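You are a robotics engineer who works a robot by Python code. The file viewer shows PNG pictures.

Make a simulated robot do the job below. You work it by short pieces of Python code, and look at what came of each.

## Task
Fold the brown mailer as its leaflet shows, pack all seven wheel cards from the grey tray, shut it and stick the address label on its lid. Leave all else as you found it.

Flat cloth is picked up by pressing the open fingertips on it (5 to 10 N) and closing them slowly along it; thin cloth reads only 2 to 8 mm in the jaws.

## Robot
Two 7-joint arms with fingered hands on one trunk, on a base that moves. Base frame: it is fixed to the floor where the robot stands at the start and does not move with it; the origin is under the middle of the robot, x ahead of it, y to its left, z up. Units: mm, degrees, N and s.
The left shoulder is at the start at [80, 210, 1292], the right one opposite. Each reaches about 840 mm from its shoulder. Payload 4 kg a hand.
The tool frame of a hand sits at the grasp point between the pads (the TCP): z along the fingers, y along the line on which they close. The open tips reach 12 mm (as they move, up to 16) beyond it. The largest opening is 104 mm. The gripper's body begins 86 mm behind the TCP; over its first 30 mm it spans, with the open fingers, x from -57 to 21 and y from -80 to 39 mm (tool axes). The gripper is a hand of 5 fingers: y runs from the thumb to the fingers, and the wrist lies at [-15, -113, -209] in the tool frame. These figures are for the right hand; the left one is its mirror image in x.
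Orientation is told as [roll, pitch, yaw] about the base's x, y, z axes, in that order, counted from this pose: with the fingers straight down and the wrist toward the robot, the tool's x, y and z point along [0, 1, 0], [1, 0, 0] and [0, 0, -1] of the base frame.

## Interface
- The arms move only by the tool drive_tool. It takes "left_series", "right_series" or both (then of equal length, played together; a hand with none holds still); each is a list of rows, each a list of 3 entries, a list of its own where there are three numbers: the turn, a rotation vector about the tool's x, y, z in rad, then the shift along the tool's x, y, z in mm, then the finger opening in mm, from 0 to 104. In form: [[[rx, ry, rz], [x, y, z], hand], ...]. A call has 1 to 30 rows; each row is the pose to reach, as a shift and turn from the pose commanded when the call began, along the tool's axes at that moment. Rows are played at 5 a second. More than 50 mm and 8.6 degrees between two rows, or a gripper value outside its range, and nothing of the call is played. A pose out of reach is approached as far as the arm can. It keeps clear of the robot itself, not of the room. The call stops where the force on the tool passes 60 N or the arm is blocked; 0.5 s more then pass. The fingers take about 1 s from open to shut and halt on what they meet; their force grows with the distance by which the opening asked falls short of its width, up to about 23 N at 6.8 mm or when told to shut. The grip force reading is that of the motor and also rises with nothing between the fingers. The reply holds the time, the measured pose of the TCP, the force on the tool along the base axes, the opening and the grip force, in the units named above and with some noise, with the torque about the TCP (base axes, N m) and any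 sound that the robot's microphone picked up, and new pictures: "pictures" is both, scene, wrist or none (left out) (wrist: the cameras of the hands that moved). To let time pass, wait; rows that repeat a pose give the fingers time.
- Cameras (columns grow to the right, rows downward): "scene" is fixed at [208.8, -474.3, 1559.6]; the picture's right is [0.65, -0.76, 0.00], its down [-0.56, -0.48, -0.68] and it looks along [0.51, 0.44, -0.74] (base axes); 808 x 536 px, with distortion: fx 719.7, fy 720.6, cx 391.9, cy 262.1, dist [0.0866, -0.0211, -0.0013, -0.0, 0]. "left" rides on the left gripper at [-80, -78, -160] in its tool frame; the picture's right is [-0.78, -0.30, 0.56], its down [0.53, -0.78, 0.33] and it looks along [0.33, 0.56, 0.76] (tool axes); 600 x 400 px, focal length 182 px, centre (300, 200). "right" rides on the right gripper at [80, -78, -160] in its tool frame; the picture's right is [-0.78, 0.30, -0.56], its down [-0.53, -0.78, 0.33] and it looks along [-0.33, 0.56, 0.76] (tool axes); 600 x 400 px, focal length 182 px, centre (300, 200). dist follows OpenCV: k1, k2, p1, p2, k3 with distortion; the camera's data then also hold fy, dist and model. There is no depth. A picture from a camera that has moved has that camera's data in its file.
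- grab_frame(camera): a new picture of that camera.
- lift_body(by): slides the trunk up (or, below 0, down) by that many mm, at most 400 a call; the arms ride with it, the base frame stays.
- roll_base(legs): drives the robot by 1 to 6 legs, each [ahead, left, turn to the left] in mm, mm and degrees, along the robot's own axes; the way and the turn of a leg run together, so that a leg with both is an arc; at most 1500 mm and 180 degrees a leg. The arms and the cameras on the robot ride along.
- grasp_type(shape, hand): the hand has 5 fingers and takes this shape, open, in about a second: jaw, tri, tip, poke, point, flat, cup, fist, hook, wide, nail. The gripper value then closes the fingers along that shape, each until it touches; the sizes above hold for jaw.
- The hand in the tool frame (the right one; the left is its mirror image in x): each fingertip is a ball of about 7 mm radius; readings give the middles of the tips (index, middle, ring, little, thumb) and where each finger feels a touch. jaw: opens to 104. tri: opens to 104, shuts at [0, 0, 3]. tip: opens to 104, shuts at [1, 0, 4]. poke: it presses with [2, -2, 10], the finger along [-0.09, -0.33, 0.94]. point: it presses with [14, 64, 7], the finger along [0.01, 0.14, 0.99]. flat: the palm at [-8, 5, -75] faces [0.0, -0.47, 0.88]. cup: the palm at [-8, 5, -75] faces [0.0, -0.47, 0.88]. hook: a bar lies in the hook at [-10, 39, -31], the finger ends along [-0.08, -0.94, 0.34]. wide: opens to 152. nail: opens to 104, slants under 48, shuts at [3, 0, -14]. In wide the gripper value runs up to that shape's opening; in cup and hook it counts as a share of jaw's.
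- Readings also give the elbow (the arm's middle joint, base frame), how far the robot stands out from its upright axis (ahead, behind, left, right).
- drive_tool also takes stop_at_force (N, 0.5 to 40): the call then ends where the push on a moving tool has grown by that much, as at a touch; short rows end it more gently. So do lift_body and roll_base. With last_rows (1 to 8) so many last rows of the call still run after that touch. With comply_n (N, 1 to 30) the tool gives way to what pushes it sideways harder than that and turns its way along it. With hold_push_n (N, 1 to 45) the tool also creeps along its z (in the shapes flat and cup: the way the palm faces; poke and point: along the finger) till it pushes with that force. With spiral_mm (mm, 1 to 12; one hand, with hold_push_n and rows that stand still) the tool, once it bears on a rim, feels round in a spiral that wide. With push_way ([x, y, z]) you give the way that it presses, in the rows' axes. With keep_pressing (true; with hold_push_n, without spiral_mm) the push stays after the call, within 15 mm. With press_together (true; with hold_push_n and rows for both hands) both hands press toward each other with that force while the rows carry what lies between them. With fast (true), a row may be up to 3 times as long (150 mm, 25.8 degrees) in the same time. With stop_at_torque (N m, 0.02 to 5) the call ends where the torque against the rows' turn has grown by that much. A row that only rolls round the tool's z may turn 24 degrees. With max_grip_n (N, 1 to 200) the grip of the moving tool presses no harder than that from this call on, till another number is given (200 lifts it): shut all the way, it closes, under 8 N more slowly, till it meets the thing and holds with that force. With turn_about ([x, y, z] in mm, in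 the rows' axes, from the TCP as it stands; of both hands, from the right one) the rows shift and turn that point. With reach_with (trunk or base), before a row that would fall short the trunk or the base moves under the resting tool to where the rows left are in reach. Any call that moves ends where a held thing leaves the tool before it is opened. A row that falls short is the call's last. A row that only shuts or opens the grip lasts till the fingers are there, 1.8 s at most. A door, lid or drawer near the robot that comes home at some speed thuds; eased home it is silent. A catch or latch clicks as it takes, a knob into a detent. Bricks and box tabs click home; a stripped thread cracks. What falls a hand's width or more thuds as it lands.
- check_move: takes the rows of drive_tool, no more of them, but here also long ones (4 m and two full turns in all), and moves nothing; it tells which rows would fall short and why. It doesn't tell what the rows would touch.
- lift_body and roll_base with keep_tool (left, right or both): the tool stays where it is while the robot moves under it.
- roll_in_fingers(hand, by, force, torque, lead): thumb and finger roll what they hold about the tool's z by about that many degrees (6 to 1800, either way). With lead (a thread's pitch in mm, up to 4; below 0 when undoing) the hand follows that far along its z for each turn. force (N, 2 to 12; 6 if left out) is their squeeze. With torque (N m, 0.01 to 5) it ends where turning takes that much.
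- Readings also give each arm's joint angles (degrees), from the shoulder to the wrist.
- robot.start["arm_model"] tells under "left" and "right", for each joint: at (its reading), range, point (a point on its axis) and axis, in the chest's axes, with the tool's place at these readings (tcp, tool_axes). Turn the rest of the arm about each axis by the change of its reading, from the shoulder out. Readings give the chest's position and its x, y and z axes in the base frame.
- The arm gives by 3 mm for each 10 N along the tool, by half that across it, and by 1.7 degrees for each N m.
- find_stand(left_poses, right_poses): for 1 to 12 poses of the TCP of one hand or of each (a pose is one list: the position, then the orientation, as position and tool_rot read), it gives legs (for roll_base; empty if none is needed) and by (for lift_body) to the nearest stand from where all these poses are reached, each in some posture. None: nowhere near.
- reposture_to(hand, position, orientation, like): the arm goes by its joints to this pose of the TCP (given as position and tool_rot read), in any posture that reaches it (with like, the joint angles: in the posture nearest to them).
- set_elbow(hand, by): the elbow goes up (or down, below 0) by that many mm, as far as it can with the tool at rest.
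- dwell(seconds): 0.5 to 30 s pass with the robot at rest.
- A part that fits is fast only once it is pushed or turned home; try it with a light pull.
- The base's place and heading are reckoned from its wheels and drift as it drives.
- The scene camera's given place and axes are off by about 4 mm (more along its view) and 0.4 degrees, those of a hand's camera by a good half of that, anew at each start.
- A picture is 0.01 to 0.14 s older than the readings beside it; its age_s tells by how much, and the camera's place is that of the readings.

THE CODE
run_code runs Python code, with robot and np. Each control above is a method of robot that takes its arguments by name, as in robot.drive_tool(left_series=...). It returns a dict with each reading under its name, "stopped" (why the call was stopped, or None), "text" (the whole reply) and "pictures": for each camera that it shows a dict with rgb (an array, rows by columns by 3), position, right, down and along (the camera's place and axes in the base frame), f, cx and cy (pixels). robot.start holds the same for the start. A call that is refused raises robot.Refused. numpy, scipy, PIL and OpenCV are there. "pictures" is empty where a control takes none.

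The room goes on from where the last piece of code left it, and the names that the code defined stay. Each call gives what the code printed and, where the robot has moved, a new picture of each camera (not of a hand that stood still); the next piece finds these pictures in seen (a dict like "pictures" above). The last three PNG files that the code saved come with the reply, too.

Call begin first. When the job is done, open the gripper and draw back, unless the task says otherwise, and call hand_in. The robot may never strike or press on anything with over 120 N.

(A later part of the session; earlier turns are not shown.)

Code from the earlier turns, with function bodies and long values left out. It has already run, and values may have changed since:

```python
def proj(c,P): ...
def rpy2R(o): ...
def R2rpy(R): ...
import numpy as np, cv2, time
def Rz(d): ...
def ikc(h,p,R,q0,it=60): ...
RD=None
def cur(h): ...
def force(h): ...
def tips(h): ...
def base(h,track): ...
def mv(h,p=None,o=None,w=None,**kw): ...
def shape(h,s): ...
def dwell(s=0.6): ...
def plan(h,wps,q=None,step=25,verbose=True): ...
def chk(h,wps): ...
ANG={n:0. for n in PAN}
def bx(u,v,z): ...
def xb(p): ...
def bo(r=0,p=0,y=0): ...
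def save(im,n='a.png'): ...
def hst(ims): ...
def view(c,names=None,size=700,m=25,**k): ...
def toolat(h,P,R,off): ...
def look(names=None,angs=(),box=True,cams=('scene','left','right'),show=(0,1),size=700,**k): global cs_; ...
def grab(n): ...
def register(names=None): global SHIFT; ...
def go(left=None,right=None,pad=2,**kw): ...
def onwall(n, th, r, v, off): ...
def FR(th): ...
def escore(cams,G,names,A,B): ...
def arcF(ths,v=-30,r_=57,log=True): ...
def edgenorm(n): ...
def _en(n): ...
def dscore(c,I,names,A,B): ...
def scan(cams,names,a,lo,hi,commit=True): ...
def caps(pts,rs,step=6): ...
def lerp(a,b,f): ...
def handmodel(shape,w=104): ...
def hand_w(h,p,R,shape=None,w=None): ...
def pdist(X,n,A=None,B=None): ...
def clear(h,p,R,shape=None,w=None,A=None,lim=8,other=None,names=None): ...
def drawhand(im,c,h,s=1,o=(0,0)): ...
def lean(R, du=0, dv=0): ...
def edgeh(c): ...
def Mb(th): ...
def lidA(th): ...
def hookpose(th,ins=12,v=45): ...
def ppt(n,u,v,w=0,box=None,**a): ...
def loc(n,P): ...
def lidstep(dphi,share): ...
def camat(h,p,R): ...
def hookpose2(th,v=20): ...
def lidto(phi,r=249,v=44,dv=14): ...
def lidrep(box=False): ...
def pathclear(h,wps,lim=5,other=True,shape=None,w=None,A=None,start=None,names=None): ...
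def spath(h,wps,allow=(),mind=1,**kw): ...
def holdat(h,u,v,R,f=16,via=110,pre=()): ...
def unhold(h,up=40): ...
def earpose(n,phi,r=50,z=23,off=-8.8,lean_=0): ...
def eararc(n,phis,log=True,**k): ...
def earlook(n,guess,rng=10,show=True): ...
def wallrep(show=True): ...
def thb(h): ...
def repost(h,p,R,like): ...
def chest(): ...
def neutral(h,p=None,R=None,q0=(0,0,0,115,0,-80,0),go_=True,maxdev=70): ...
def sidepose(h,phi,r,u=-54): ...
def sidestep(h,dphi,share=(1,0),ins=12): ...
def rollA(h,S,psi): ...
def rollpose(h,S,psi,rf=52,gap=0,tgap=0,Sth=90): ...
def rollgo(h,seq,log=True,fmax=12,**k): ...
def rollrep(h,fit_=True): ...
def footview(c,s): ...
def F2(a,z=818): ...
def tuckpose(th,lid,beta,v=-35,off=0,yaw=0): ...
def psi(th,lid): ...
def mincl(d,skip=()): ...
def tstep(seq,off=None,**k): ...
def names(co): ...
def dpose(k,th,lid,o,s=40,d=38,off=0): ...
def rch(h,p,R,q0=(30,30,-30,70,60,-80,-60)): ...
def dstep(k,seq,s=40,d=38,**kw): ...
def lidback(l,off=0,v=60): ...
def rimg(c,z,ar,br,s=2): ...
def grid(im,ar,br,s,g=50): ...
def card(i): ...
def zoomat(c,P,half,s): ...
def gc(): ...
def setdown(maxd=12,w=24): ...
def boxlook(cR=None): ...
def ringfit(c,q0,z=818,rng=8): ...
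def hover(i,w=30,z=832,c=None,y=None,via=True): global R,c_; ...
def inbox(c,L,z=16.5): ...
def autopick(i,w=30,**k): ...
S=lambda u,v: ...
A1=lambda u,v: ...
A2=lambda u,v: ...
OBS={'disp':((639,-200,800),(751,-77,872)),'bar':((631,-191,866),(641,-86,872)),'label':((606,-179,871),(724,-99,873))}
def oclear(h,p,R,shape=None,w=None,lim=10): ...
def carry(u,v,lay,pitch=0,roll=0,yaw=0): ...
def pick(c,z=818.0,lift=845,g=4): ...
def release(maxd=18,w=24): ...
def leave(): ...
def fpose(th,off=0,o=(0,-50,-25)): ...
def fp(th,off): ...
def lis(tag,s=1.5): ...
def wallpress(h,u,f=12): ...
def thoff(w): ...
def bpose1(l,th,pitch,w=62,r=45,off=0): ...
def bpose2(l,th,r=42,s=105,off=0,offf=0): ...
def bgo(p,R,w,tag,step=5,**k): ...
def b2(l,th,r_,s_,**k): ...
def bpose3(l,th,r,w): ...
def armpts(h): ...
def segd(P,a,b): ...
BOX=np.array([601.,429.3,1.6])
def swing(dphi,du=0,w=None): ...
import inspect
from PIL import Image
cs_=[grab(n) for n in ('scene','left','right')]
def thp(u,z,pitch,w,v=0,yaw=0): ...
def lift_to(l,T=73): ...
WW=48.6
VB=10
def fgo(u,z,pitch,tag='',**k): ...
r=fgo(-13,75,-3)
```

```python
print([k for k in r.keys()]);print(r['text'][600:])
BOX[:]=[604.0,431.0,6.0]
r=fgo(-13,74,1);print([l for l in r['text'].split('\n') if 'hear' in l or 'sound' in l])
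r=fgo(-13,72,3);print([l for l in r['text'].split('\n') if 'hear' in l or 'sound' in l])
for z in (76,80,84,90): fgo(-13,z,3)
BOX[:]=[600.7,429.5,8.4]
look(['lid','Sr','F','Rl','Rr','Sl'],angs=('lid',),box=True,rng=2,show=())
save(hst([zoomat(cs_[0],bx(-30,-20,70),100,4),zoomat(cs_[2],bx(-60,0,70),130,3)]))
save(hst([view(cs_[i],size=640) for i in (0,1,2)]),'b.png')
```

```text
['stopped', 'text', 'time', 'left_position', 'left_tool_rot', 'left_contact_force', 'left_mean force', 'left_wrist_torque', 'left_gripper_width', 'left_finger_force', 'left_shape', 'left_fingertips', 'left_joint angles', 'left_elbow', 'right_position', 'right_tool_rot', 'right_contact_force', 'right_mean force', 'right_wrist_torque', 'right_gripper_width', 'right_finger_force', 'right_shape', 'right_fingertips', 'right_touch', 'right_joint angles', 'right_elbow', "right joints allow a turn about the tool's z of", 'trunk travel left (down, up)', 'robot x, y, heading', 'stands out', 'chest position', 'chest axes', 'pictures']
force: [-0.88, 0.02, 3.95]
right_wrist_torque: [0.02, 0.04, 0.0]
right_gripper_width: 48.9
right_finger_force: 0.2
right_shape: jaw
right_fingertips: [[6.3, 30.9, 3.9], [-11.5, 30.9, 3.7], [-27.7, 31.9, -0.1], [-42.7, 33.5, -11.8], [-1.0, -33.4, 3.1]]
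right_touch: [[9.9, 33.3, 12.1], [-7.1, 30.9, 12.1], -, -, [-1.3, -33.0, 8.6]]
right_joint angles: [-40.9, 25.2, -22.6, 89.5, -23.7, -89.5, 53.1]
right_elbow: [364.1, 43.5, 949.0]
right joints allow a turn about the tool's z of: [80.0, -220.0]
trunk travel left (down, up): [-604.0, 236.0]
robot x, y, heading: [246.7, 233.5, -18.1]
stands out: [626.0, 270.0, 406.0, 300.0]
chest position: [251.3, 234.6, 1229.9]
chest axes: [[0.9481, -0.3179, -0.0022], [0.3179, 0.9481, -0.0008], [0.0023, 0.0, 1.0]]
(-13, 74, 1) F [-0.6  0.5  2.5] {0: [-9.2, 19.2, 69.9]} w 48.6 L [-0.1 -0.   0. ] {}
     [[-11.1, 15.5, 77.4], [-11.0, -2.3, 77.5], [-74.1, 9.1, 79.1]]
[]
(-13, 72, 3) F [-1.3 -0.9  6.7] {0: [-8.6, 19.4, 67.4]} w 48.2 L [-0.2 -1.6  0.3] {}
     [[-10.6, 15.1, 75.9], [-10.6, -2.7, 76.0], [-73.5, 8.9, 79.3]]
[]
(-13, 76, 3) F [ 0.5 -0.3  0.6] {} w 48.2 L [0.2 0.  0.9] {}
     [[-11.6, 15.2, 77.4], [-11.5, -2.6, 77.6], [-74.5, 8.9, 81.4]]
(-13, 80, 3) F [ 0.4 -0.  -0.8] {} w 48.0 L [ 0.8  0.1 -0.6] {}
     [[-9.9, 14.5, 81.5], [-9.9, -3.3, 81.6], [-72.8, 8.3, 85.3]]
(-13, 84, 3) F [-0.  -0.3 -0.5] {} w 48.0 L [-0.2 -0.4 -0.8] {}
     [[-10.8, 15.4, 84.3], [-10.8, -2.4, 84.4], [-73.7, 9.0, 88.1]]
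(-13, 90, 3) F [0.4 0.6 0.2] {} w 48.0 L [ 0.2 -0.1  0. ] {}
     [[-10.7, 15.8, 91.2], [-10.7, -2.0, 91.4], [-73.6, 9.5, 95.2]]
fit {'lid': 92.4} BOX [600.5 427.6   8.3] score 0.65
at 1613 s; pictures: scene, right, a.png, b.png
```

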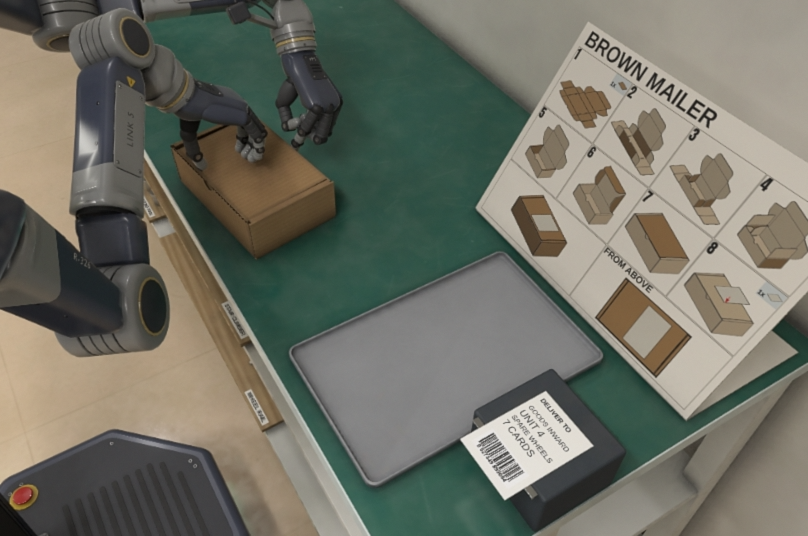

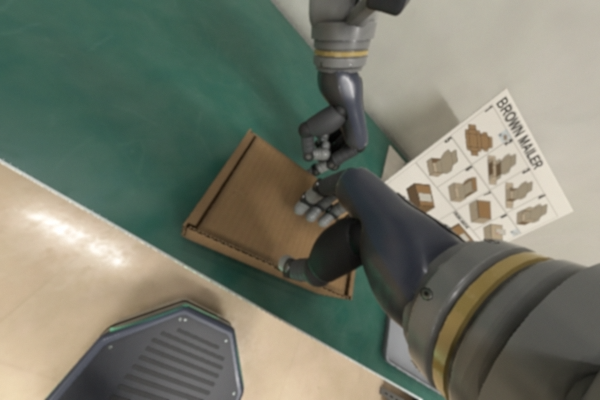

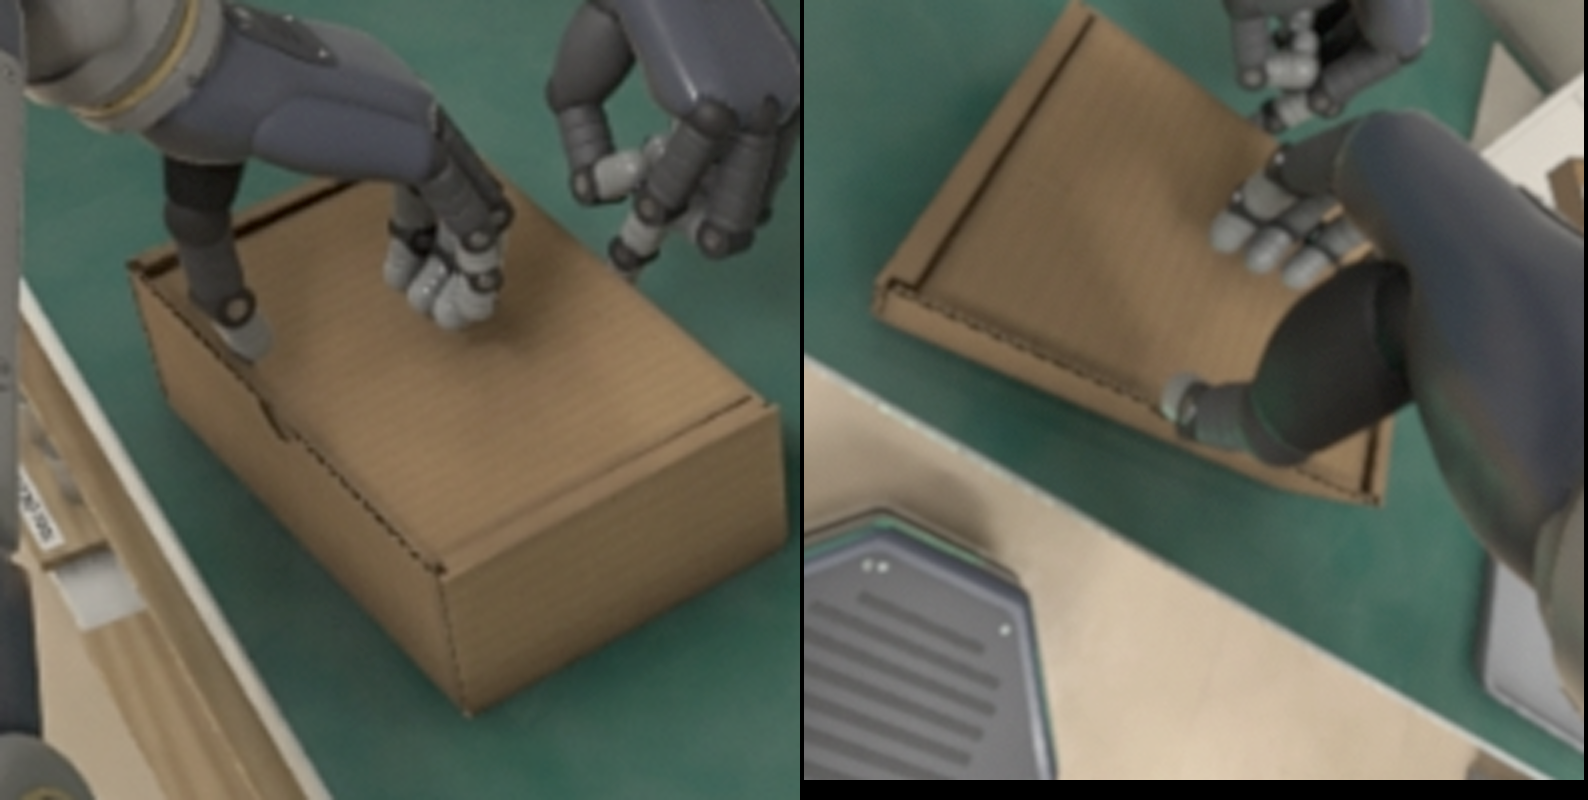

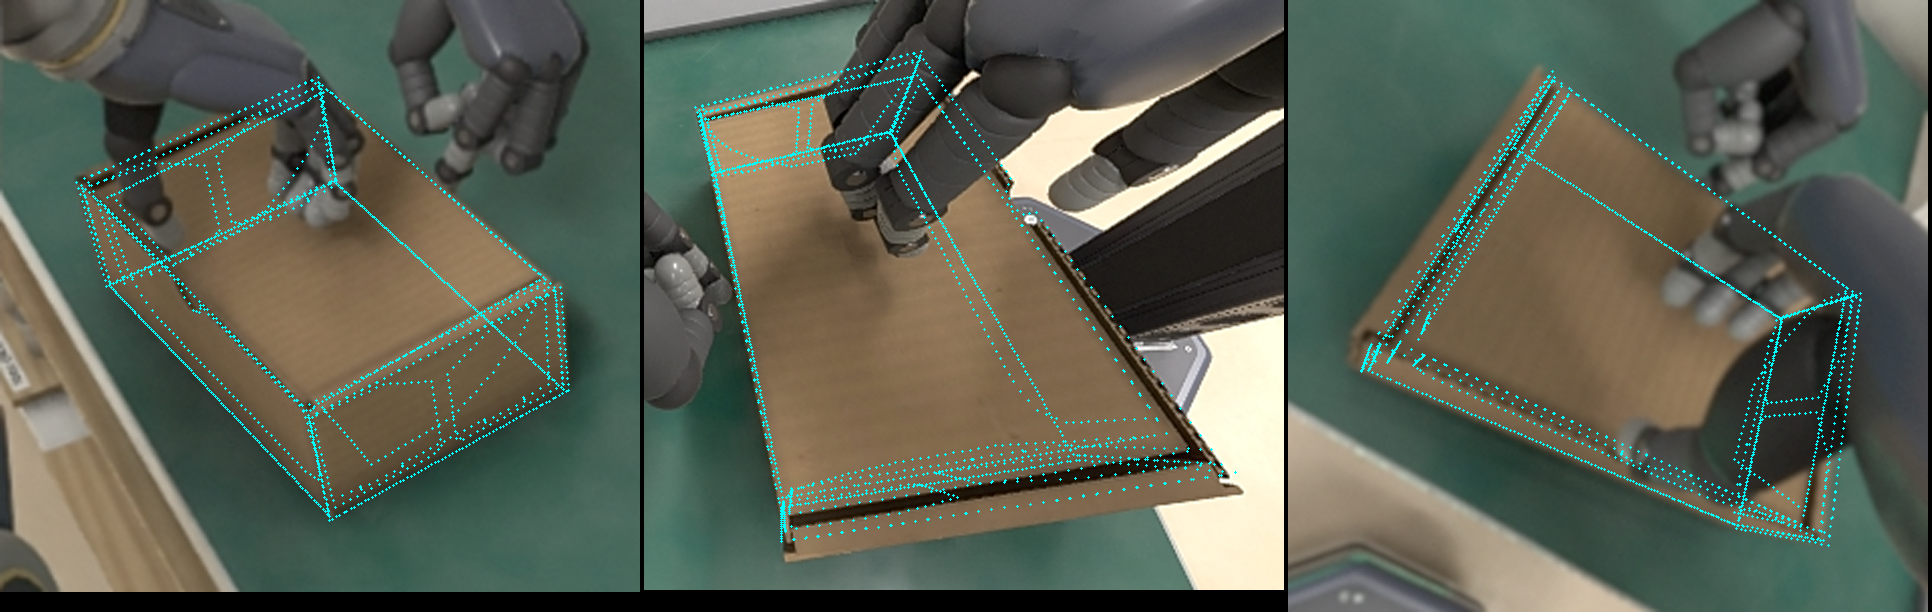

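```python
ANG['lid']=92;ANG['T']=88
p,R=base('right',True);mv('right',p+[-20,-30,70],R,WW,step=12,quiet=True,track=True,stop_at_force=8)
p,R=base('left',True)
spath('left',[(p+[14,0,6],R),(p+[14,20,90],R)],allow=('index',),step=12,quiet=True,track=True,stop_at_force=8)
look(['lid','Sr','F','Rl','Rr','Sl','B'],angs=('lid',),box=True,rng=4,show=(0,1,2),size=640)
c=cs_[0];im=Image.fromarray(c['rgb'])
save(hst([np.array(im.crop((560,230,780,400)).resize((1100,850),Image.BICUBIC)),np.array(im.crop((440,350,640,540)).resize((895,850),Image.BICUBIC))]),'b.png')
print(OBS if 'OBS' in globals() else None)
```

```text
near {'index-B': 4}
fit {'lid': 95.7} BOX [600.5 427.9   9.2] score 0.66
{'disp': ((639, -200, 800), (751, -77, 872)), 'bar': ((631, -191, 866), (641, -86, 872)), 'label': ((606, -179, 871), (724, -99, 873))}
at 1622 s; pictures: scene, right, left, a.png
```

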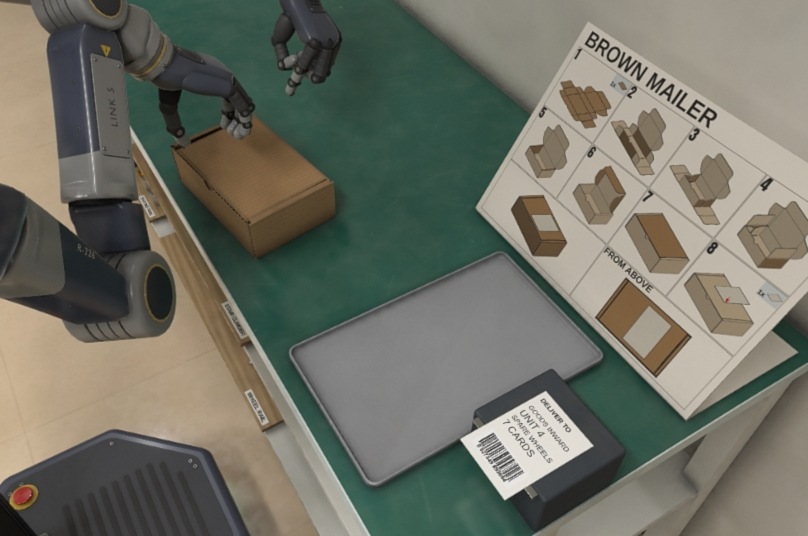

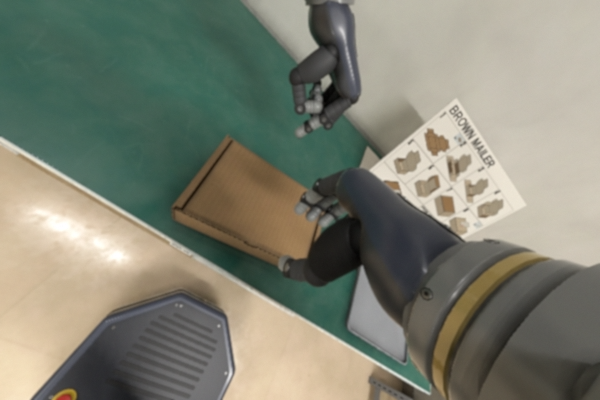

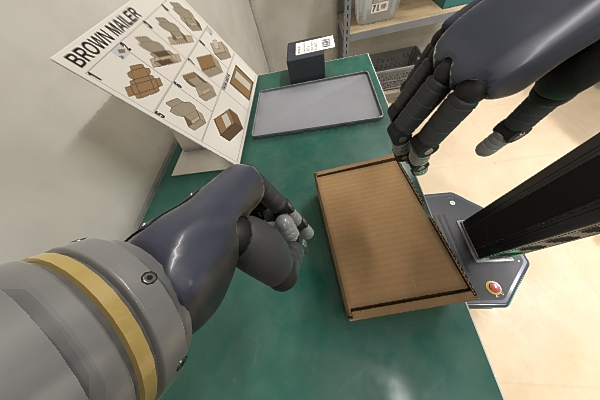

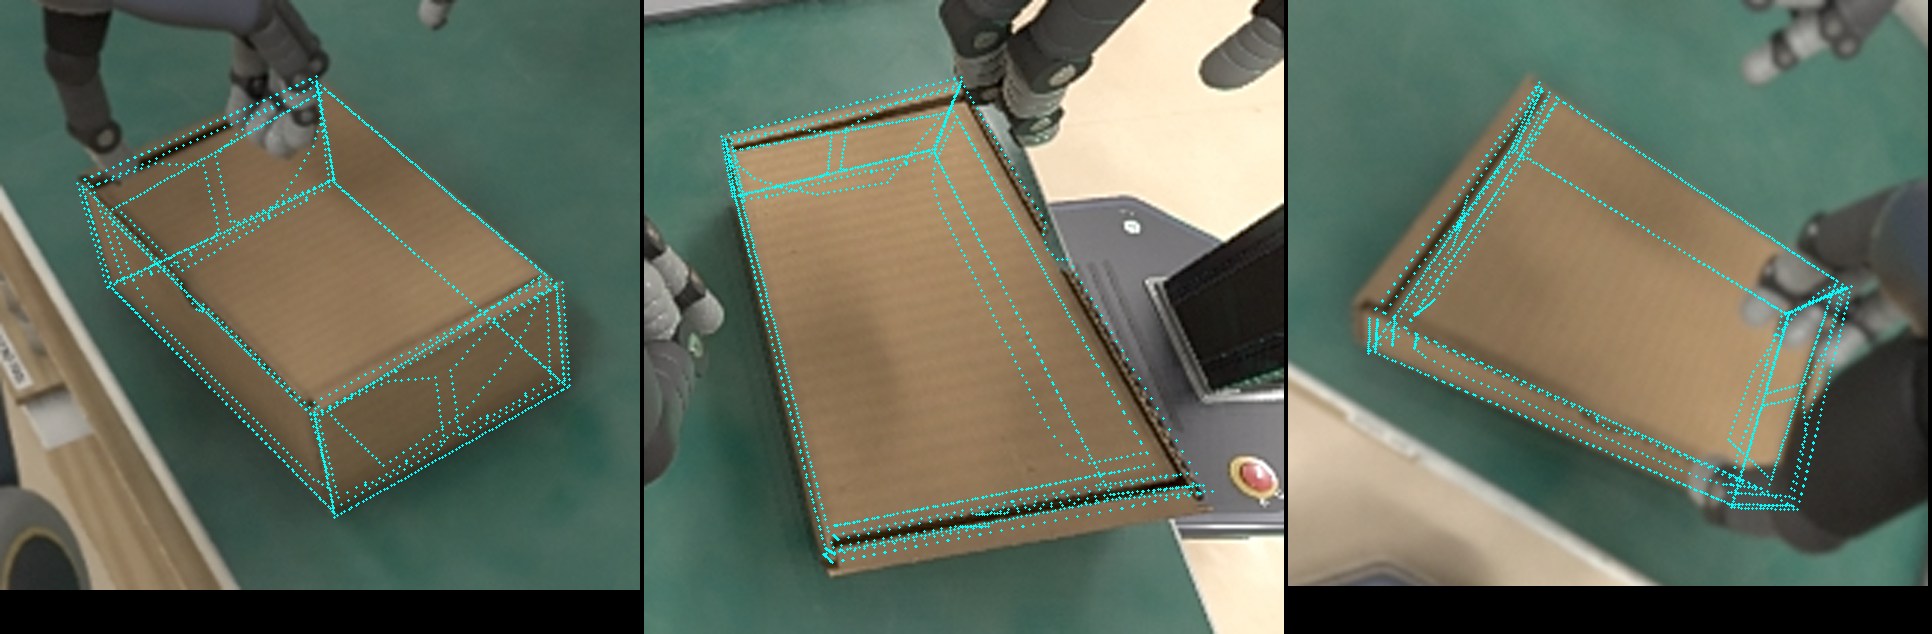

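```python
ANG['lid']=92
fr=np.mean([grab('scene')['rgb'].astype(float) for i in range(5)],0).astype(np.uint8)
im=Image.fromarray(fr)
im.crop((490,170,800,400)).resize((1550,1150),Image.BICUBIC).save('a.png')
im.crop((440,350,640,536)).resize((1000,930),Image.BICUBIC).save('b.png')
c=dict(cs_[0]);c['rgb']=fr
save(grid(rimg(c,872,(590,770),(-220,-60),5),(590,770),(-220,-60),5,20),'c.png')
```

```text
at 1622 s; pictures: a.png, b.png, c.png
```

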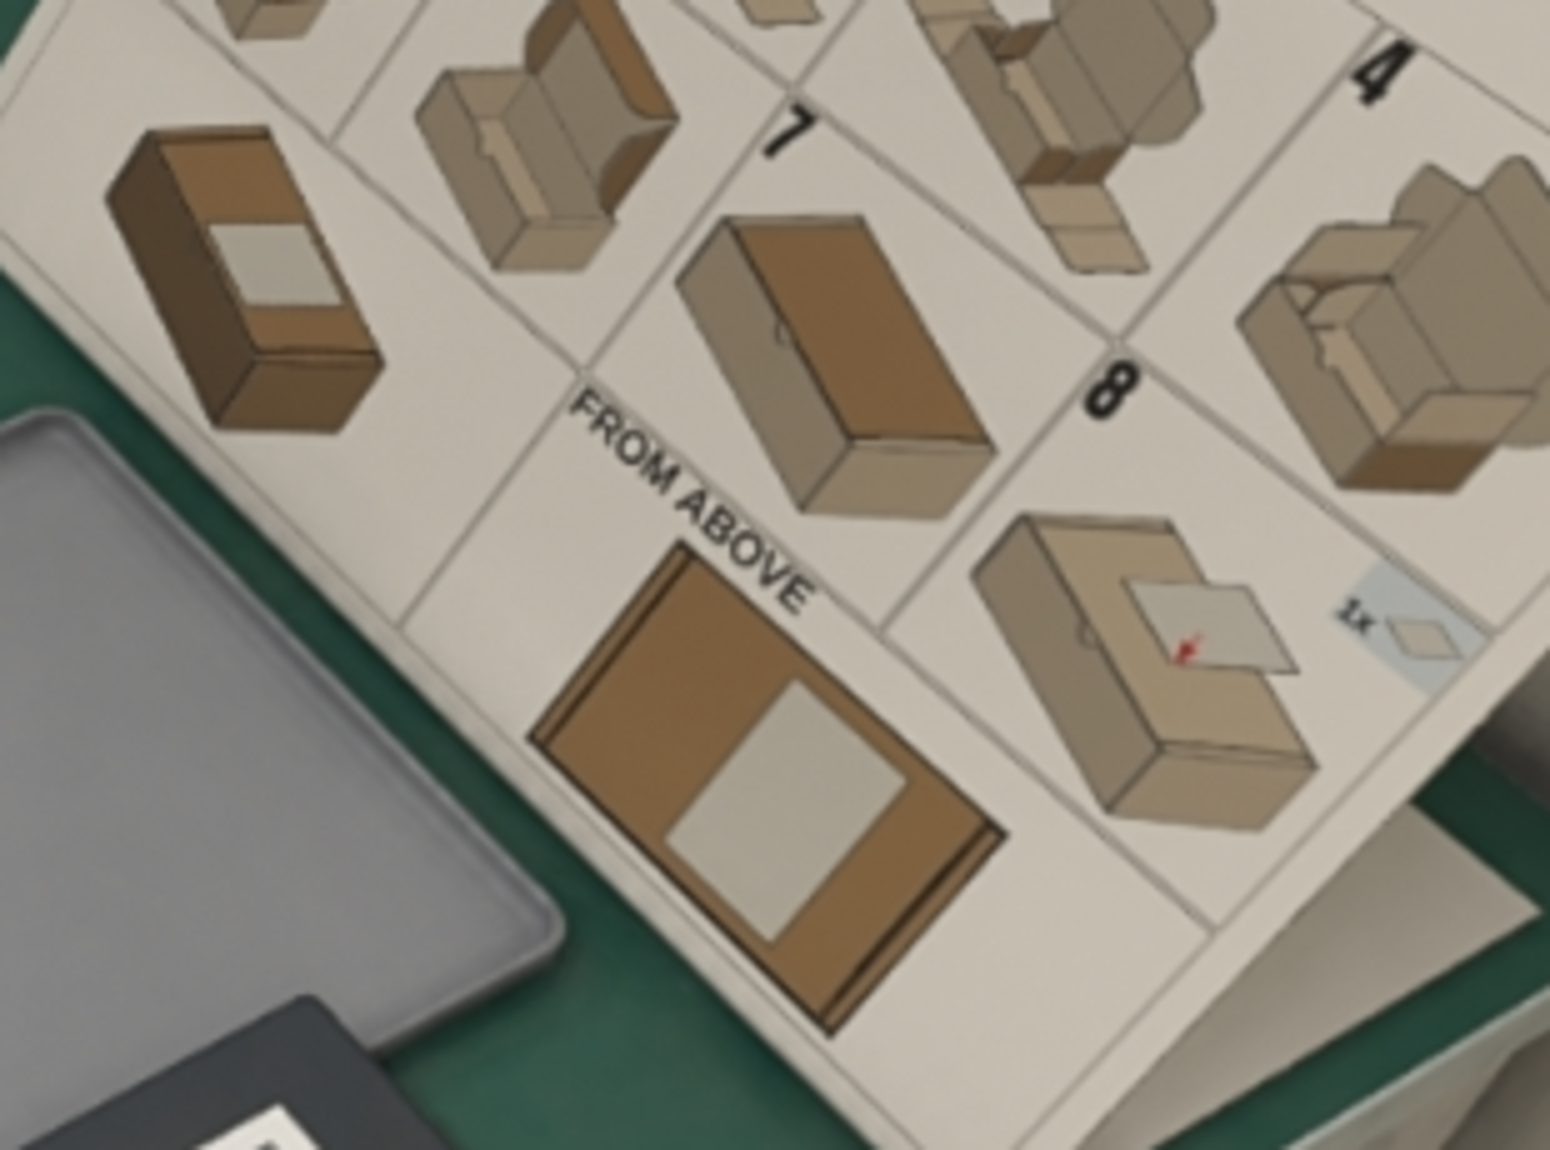

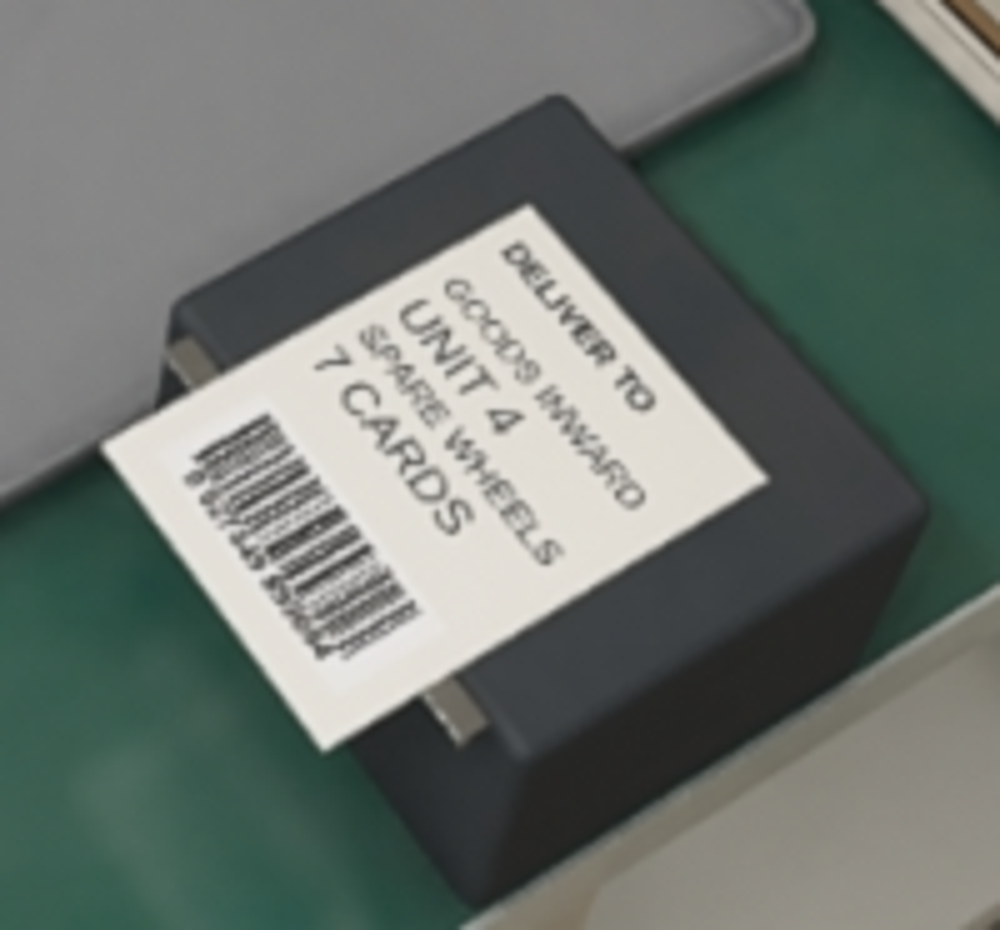

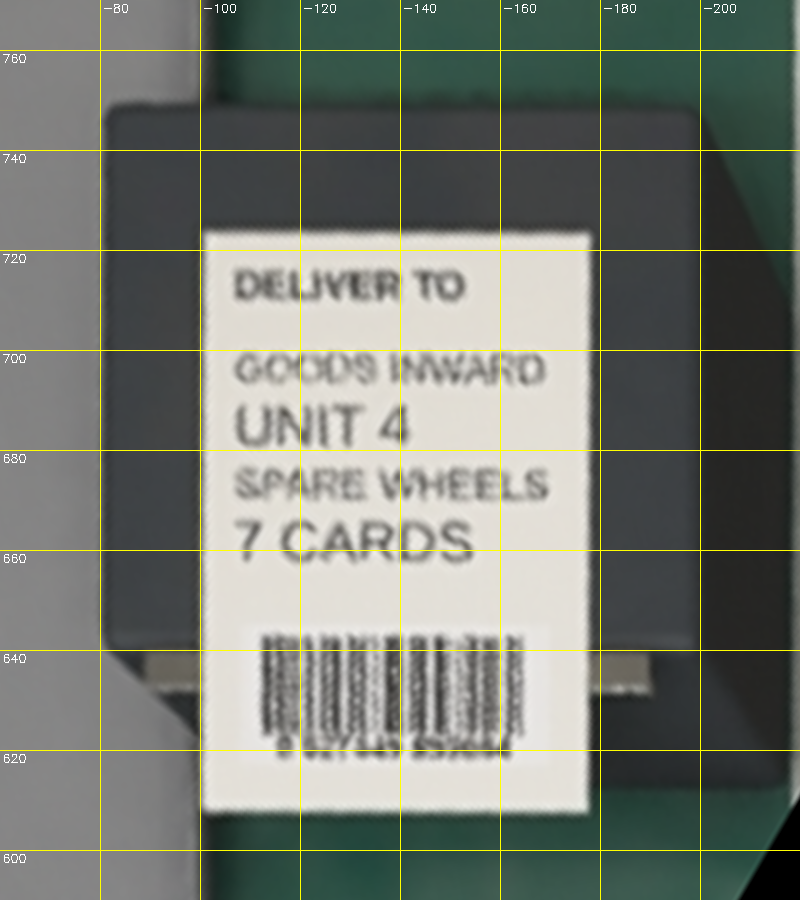

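```python
src=np.float32([[682,540],[1008,833],[830,1038],[528,737]]);dst=np.float32([[71.1,110],[71.1,-110],[-71.1,-110],[-71.1,110]])
Hh=cv2.getPerspectiveTransform(src,dst)
print(cv2.perspectiveTransform(np.float32([[[797,678],[907,780],[771,943],[663,838]]]),Hh))
am=robot.start['arm_model']['right'];print([j['range'] for j in am['joints']] if 'joints' in am else am)
cp,cR=chest();print(cp)
def ikat(h,p,R,cpos,yaw=0,q0s=None):
    Q=Rz(yaw)@cR;best=None
    for q0 in q0s or [(0,0,0,115,0,-60,0),(-30,20,-20,90,-20,-60,30),(20,-30,30,100,0,0,0),(30,-40,60,100,-60,-20,0),(0,-20,20,90,60,0,0)]:
        q,e=ikc(h,Q.T@(p-cpos),Q.T@R,np.array(q0,float),150)
        if best is None or e<best[1]-0.05: best=(q.round().astype(int),round(float(e),1))
    return best
for dz in (0,-120,-220):
  for db in (0,-200):
    for yaw in (-15,0,15):
        print('pick',dz,db,yaw,ikat('right',np.array([618,-139,872.]),rpy2R([0,-75,yaw]),cp+[0,db,dz]))
for dz in (0,-120,-220):
  for db in (0,200):
    for yaw in (9,24):
        print('place',dz,db,yaw,ikat('right',bx(-47,-20,98),rpy2R([0,-60,yaw]),cp+[0,db,dz]))
```

```text
[[[ 57.3  16.7]
  [ 56.5 -57.6]
  [-57.  -58.3]
  [-57.6  18.2]]]
{'at': [6.1, 11.18, 10.47, 140.29, 8.95, -115.25, -10.46], 'range': [[-107.0, 107.0], [-66.0, 124.0], [-147.0, 147.0], [2.0, 147.0], [-164.0, 164.0], [-115.0, 115.0], [-172.0, 172.0]], 'point': [[77.4, -209.8, 70.3], [77.5, -209.8, 0.3], [95.1, -211.7, -88.0], [117.1, -210.4, -297.8], [143.5, -221.6, -204.0], [235.4, -255.2, -25.0], [277.7, -255.3, -80.8]], 'axis': [[0.0019, -0.0002, -1.0], [-0.1063, -0.9943, 0.0], [0.1946, -0.0208, -0.9807], [-0.2817, -0.9589, -0.0356], [0.4506, -0.1649, 0.8774], [-0.1464, -0.9831, -0.1096], [0.6043, -0.0012, -0.7967]], 'slides': [False, False, False, False, False, False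, False], 'tcp': [349.5, -240.4, -233.9], 'tool_axes': [[0.0018, 1.0, -0.0001], [1.0, -0.0018, 0.0032], [0.0032, -0.0001, -1.0]]}
[ 161.5  302.4 1229.7]
pick 0 0 -15 (array([-56, -29,  60,  67,  27,  56,   2]), 0.0)
pick 0 0 0 (array([-62, -26,  80,  59,  -5,  63,  32]), 0.0)
pick 0 0 15 (array([-81, -40,  76,  45,  10,  77,  36]), 0.0)
pick 0 -200 -15 (array([ 29, -21, -18,  78,   1,  54,  -7]), 0.0)
pick 0 -200 0 (array([ -5, -19,  12,  78,  -6,  54,  10]), 0.0)
pick 0 -200 15 (array([-74, -38,  41,  74,  34,  63,  -1]), 0.0)
pick -120 0 -15 (array([-44, -34,  59,  94,  26,  35,   3]), 0.0)
pick -120 0 0 (array([-55, -41,  69,  86,  11,  44,  29]), 0.1)
pick -120 0 15 (array([-73, -61,  60,  75,  33,  63,  29]), 0.0)
pick -120 -200 -15 (array([ 46, -32, -26, 106, -21,  35,   8]), 0.0)
pick -120 -200 0 (array([-24, -29,  23, 106,  15,  34,  -4]), 0.0)
pick -120 -200 15 (array([-73, -53,  42, 101,  50,  51, -12]), 0.0)
pick -220 0 -15 (array([-43, -31,  71, 111,  10,  14,  21]), 0.0)
pick -220 0 0 (array([ 19,   7,  44, 102, 101, -60, -83]), 0.1)
pick -220 0 15 (array([ 31,  19,  41,  90,  98, -83, -77]), 0.1)
pick -220 -200 -15 (array([ 48, -32, -33, 124, -33,  16,  18]), 0.0)
pick -220 -200 0 (array([ -2, -24,  14, 124, -30,  15,  39]), 0.0)
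pick -220 -200 15 (array([  9, -16,  20, 119, 114, -41, -95]), 0.0)
place 0 0 9 (array([ -41,   -2,  -30,   83, -104,  -63,  104]), 0.0)
place 0 0 24 (array([ 41, -40, -52,  90, -44,  31,  10]), 0.1)
place 0 200 9 (array([ -43,  -35,    4,  103, -128,  -41,  134]), 0.0)
place 0 200 24 (array([-52, -39,  19, 103,  29,  32, -15]), 0.0)
place -120 0 9 (array([ 45, -59, -65, 104, -24,  23, -28]), 0.0)
place -120 0 24 (array([-32,  -9, -26, 112, -87, -33,  77]), 0.1)
place -120 200 9 (array([  5, -41, -18, 128,  -8,   9,  -4]), 0.0)
place -120 200 24 (array([-36, -40,  18, 127,  -4,   9,  15]), 0.1)
place -220 0 9 (array([ 45, -61, -82, 115,  20,  11, -82]), 0.0)
place -220 0 24 (array([-35,   3, -27, 124, -59, -47,  45]), 0.0)
place -220 200 9 (array([ 13, -35, -31, 144, -10, -15,  -8]), 0.1)
place -220 200 24 (array([-15, -28,  13, 144,  49, -25, -37]), 0.1)
at 1622 s; pictures: none, as the robot has not moved
```

```python
def tclear(h,p,R,shape=None,w=None):
    o={}
    for k,S_ in hand_w(h,p,R,shape,w).items():
        d=(np.hypot(np.maximum(491-S_[:,0],0),np.maximum(S_[:,2]-800,0))-S_[:,3]).min();o[k]=int(round(d))
    return o
for pt in (-70,-75,-80,-85):
    R=rpy2R([0,pt,5]);p=np.array([615,-139,872.])
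    print(pt,tclear('right',p,R,'jaw',30),oclear('right',p,R,'jaw',30,lim=15),ikat('right',p,R,cp+[0,0,-60]))
RP=rpy2R([0,-78,5])
p,R=cur('right');print(p,R2rpy(R))
W=[(np.array([560,300,1000.]),rpy2R([0,-15,5])),(np.array([560,50,1000.]),rpy2R([0,-50,0])),(np.array([560,-139,950.]),RP),(np.array([570,-139,875.]),RP),(np.array([615,-139,872.]),RP),(np.array([600,-139,960.]),RP),(np.array([580,150,970.]),RP),(bx(-47,-20,160),rpy2R([0,-75,14])),(bx(-47,-20,105),rpy2R([0,-75,14]))]
plan('right',W)
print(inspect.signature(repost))
try: print(chk('right',W))
except Exception as e: print(e)
```

```text
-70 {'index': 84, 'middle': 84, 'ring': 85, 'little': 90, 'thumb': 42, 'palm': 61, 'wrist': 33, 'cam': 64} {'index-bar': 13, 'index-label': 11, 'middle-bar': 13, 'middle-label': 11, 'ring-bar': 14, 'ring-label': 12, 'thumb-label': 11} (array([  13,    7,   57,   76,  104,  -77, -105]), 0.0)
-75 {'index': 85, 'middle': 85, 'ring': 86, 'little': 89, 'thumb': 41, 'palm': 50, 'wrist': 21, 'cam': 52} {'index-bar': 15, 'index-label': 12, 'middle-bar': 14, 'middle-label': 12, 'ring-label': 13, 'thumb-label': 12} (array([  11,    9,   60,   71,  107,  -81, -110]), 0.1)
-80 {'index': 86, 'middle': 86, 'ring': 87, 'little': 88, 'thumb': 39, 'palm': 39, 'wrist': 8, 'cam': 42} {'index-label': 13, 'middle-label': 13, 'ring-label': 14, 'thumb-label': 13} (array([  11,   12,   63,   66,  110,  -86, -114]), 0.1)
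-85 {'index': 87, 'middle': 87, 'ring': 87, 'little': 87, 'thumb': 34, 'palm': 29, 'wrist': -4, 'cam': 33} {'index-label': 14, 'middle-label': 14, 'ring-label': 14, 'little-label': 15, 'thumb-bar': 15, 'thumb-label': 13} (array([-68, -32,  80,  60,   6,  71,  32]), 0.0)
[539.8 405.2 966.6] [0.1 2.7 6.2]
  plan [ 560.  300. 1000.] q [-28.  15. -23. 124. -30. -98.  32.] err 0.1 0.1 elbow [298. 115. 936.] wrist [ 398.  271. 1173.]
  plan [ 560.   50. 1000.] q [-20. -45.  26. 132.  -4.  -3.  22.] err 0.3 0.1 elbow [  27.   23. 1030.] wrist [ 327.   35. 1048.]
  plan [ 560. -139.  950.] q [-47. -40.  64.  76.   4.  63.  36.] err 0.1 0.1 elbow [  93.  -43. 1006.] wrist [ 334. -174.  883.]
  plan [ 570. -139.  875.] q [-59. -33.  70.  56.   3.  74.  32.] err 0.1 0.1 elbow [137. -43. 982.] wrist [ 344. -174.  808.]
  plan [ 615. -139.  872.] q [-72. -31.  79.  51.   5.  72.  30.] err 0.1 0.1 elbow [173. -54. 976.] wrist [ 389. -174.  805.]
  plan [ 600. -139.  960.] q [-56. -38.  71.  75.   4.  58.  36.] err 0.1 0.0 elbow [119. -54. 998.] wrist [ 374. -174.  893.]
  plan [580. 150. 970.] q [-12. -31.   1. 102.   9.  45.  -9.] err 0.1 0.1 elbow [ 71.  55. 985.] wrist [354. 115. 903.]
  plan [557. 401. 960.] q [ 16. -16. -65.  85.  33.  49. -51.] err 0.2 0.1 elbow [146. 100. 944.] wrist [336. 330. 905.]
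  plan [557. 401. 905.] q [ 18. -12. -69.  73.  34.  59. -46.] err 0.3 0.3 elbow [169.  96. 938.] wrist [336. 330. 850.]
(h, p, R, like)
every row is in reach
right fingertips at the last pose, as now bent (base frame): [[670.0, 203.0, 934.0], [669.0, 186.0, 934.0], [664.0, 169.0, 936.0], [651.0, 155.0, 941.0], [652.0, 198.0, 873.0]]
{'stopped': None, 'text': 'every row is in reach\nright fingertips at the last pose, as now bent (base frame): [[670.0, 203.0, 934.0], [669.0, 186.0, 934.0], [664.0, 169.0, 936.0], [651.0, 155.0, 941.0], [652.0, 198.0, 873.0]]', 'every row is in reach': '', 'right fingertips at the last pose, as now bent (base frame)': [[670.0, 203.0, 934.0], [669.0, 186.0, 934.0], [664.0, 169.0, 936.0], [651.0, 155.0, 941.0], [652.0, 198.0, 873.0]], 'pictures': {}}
at 1622 s; pictures: scene
```

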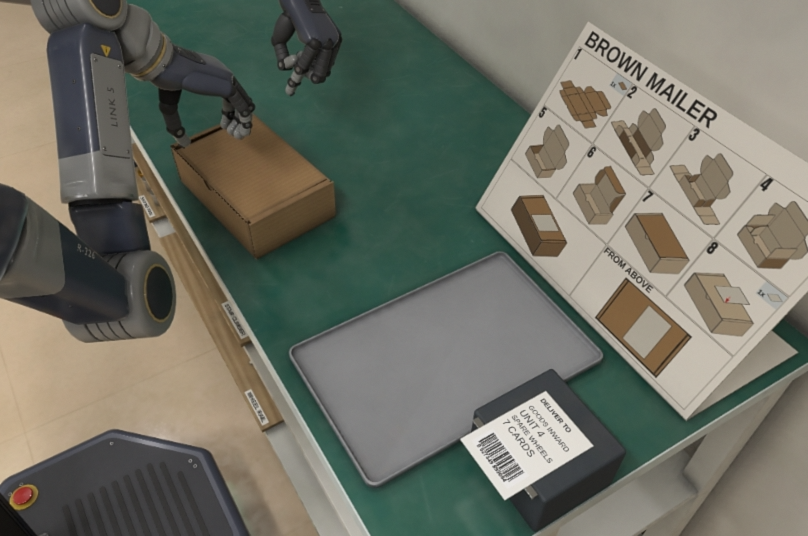

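```python
RP=rpy2R([0,-75,5])
W=[(np.array([560,300,1000.]),rpy2R([0,-15,5])),(np.array([560,50,1000.]),rpy2R([0,-50,0])),(np.array([555,-139,950.]),RP)]
spath('right',W,step=20,ang=4,quiet=True,stop_at_force=None) if False else spath('right',W,step=20,ang=4,quiet=True)
print(cur('right')[0],R2rpy(cur('right')[1]),RD['right_joint angles'])
shape('right','tri')
for w in (40,20,8,0,30):
    p,R=base('right',True);mv('right',p,R,w,quiet=True,track=True);dwell(0.5);print(w,RD['right_gripper_width'],RD['right_fingertips'])
    if w==8: c8=grab('scene');r8=grab('right');l8=grab('left')
save(hst([zoomat(c8,cur('right')[0],80,5),zoomat(r8,cur('right')[0],100,4)]))
```

```text
[ 552.4 -139.4  949.6] [  0.3 -74.9   4.4] [-45.2, -43.6, 61.3, 79.9, 4.8, 59.3, 36.3]
40 40.3 [[9.9, 26.9, 4.2], [-8.7, 27.3, 4.3], [-24.8, -7.2, -54.6], [-36.1, -7.8, -60.5], [0.0, -27.8, 3.1]]
20 19.5 [[8.6, 17.6, 4.1], [-8.6, 17.3, 3.6], [-24.8, -7.2, -54.6], [-36.9, -8.4, -63.1], [0.3, -17.7, 3.7]]
8 8.4 [[9.3, 10.3, 4.5], [-8.6, 11.4, 4.2], [-24.8, -7.3, -55.7], [-35.7, -8.2, -61.6], [0.3, -12.1, 3.2]]
0 0.0 [[9.4, 2.7, 4.4], [-7.7, 2.5, 2.9], [-25.5, -6.9, -62.4], [-35.4, -7.0, -68.3], [-0.1, -1.4, 1.9]]
30 30.3 [[8.6, 22.0, 3.6], [-8.7, 22.1, 4.1], [-23.3, -8.4, -56.0], [-35.9, -8.1, -61.4], [0.0, -23.2, 2.4]]
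at 1641 s; pictures: scene, right, a.png
```

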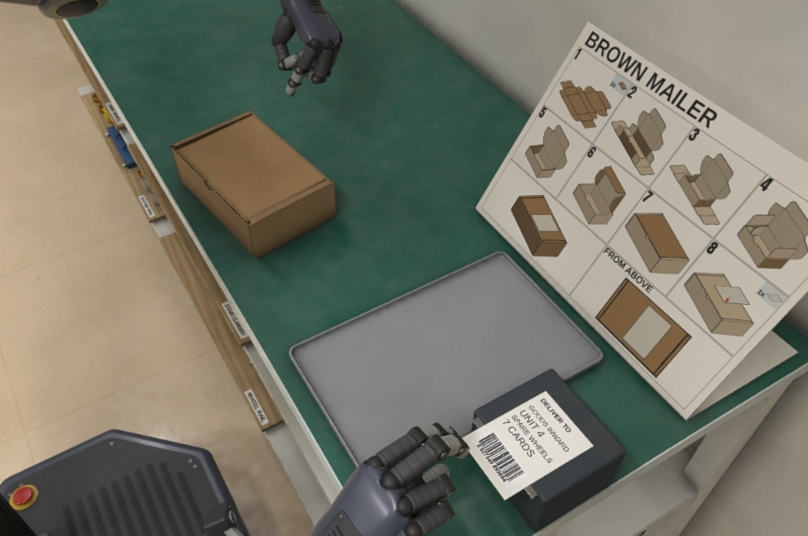

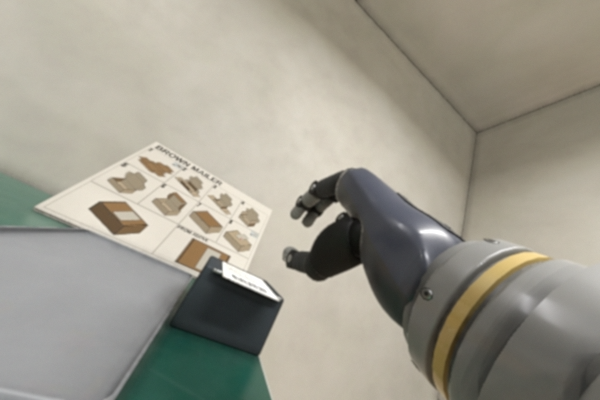

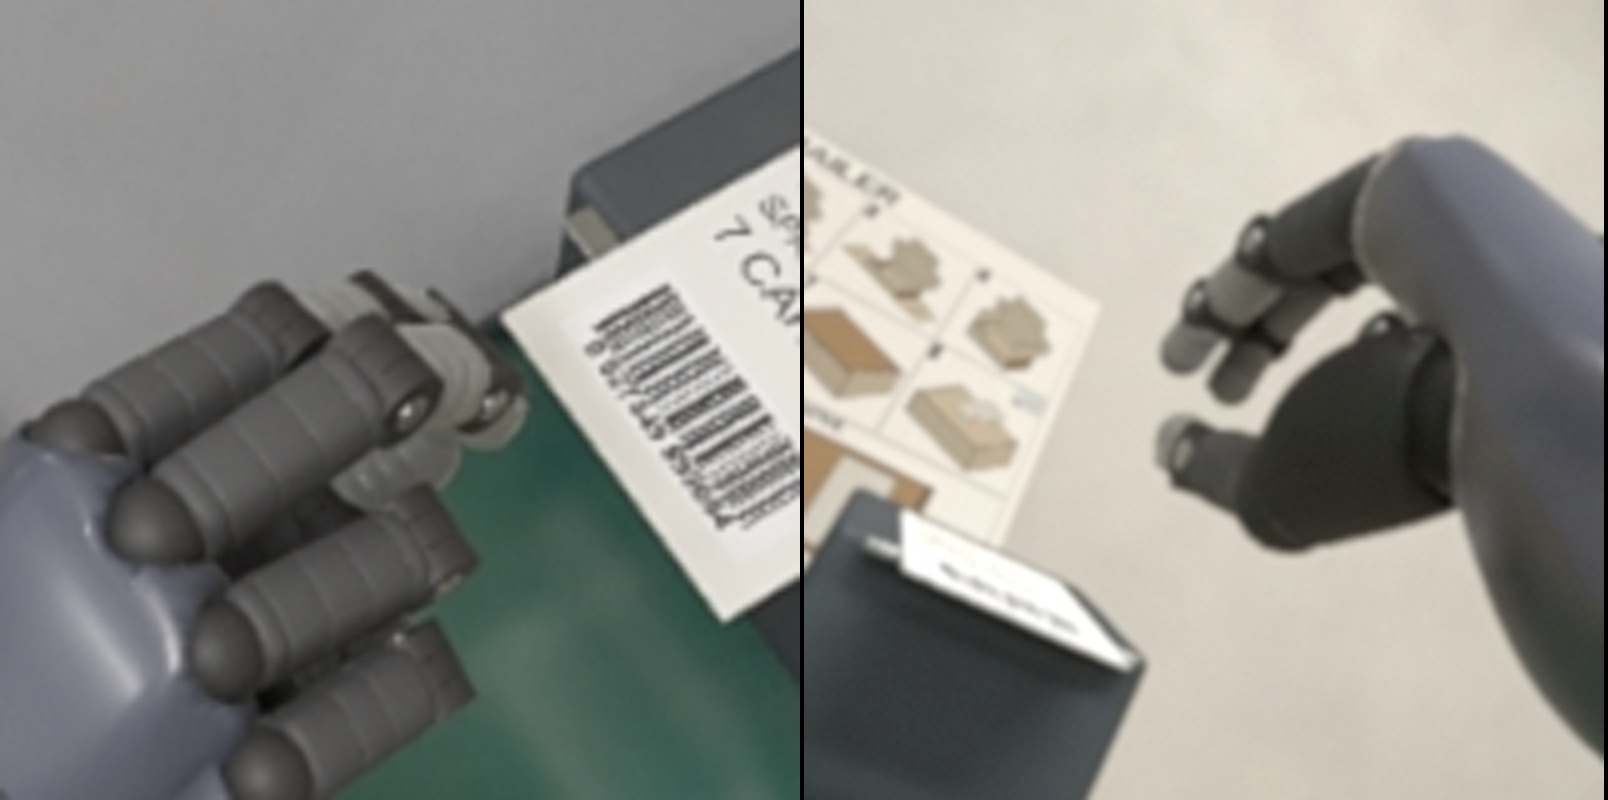

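```python
LAB=np.array([[607.7,-100.3,872],[607.7,-177.7,872],[723.5,-178,872],[723.5,-100.5,872]])
def ovpts(c,P,cen,half,s,extra=None):
    u,v=proj(c,np.array([cen],float))[0];H,W_=c['rgb'].shape[:2]
    x0=int(np.clip(u-half,0,W_-2*half));y0=int(np.clip(v-half,0,H-2*half))
    im=np.array(Image.fromarray(c['rgb'][y0:y0+2*half,x0:x0+2*half]).resize((2*half*s,2*half*s),Image.BICUBIC))
    for Q,col in ((P,(255,0,0)),(extra,(0,255,255))):
        if Q is None: continue
        for q in proj(c,np.array(Q,float)):
            cv2.circle(im,(int((q[0]-x0+.5)*s),int((q[1]-y0+.5)*s)),3,col,-1)
    print('crop',x0,y0,s);return im
c0=grab('right');im0=ovpts(c0,LAB,LAB[:2].mean(0),60,5,tips('right'))
pp=np.array([575,-139,872.])
print(tclear('right',pp,RP,'tri',30),oclear('right',pp,RP,'tri',30))
mv('right',pp,RP,30,step=10,quiet=True,stop_at_force=6)
mv('right',pp,RP,30,quiet=True,track=False) if False else None
print(cur('right')[0],R2rpy(cur('right')[1]),np.round(tips('right'),1).tolist(),force('right'))
c1=grab('right');s1=grab('scene')
save(hst([im0,ovpts(c1,LAB,LAB[:2].mean(0),60,5,tips('right')),ovpts(s1,LAB,LAB[:2].mean(0),75,4,tips('right'))]))
```

```text
crop 192 231 5
{'index': 85, 'middle': 85, 'ring': 72, 'little': 73, 'thumb': 41, 'palm': 60, 'wrist': 47, 'cam': 88} {}
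[ 575.8 -139.7  873.3] [  0.3 -74.8   4.5] [[584.3, -130.4, 893.6], [586.2, -147.6, 893.5], [521.7, -167.6, 879.8], [517.6, -180.6, 881.5], [572.0, -140.0, 850.3]] [ 0.6 -0.6 -0.6]
crop 227 173 5
crop 406 386 4
at 1644 s; pictures: scene, right, a.png
```

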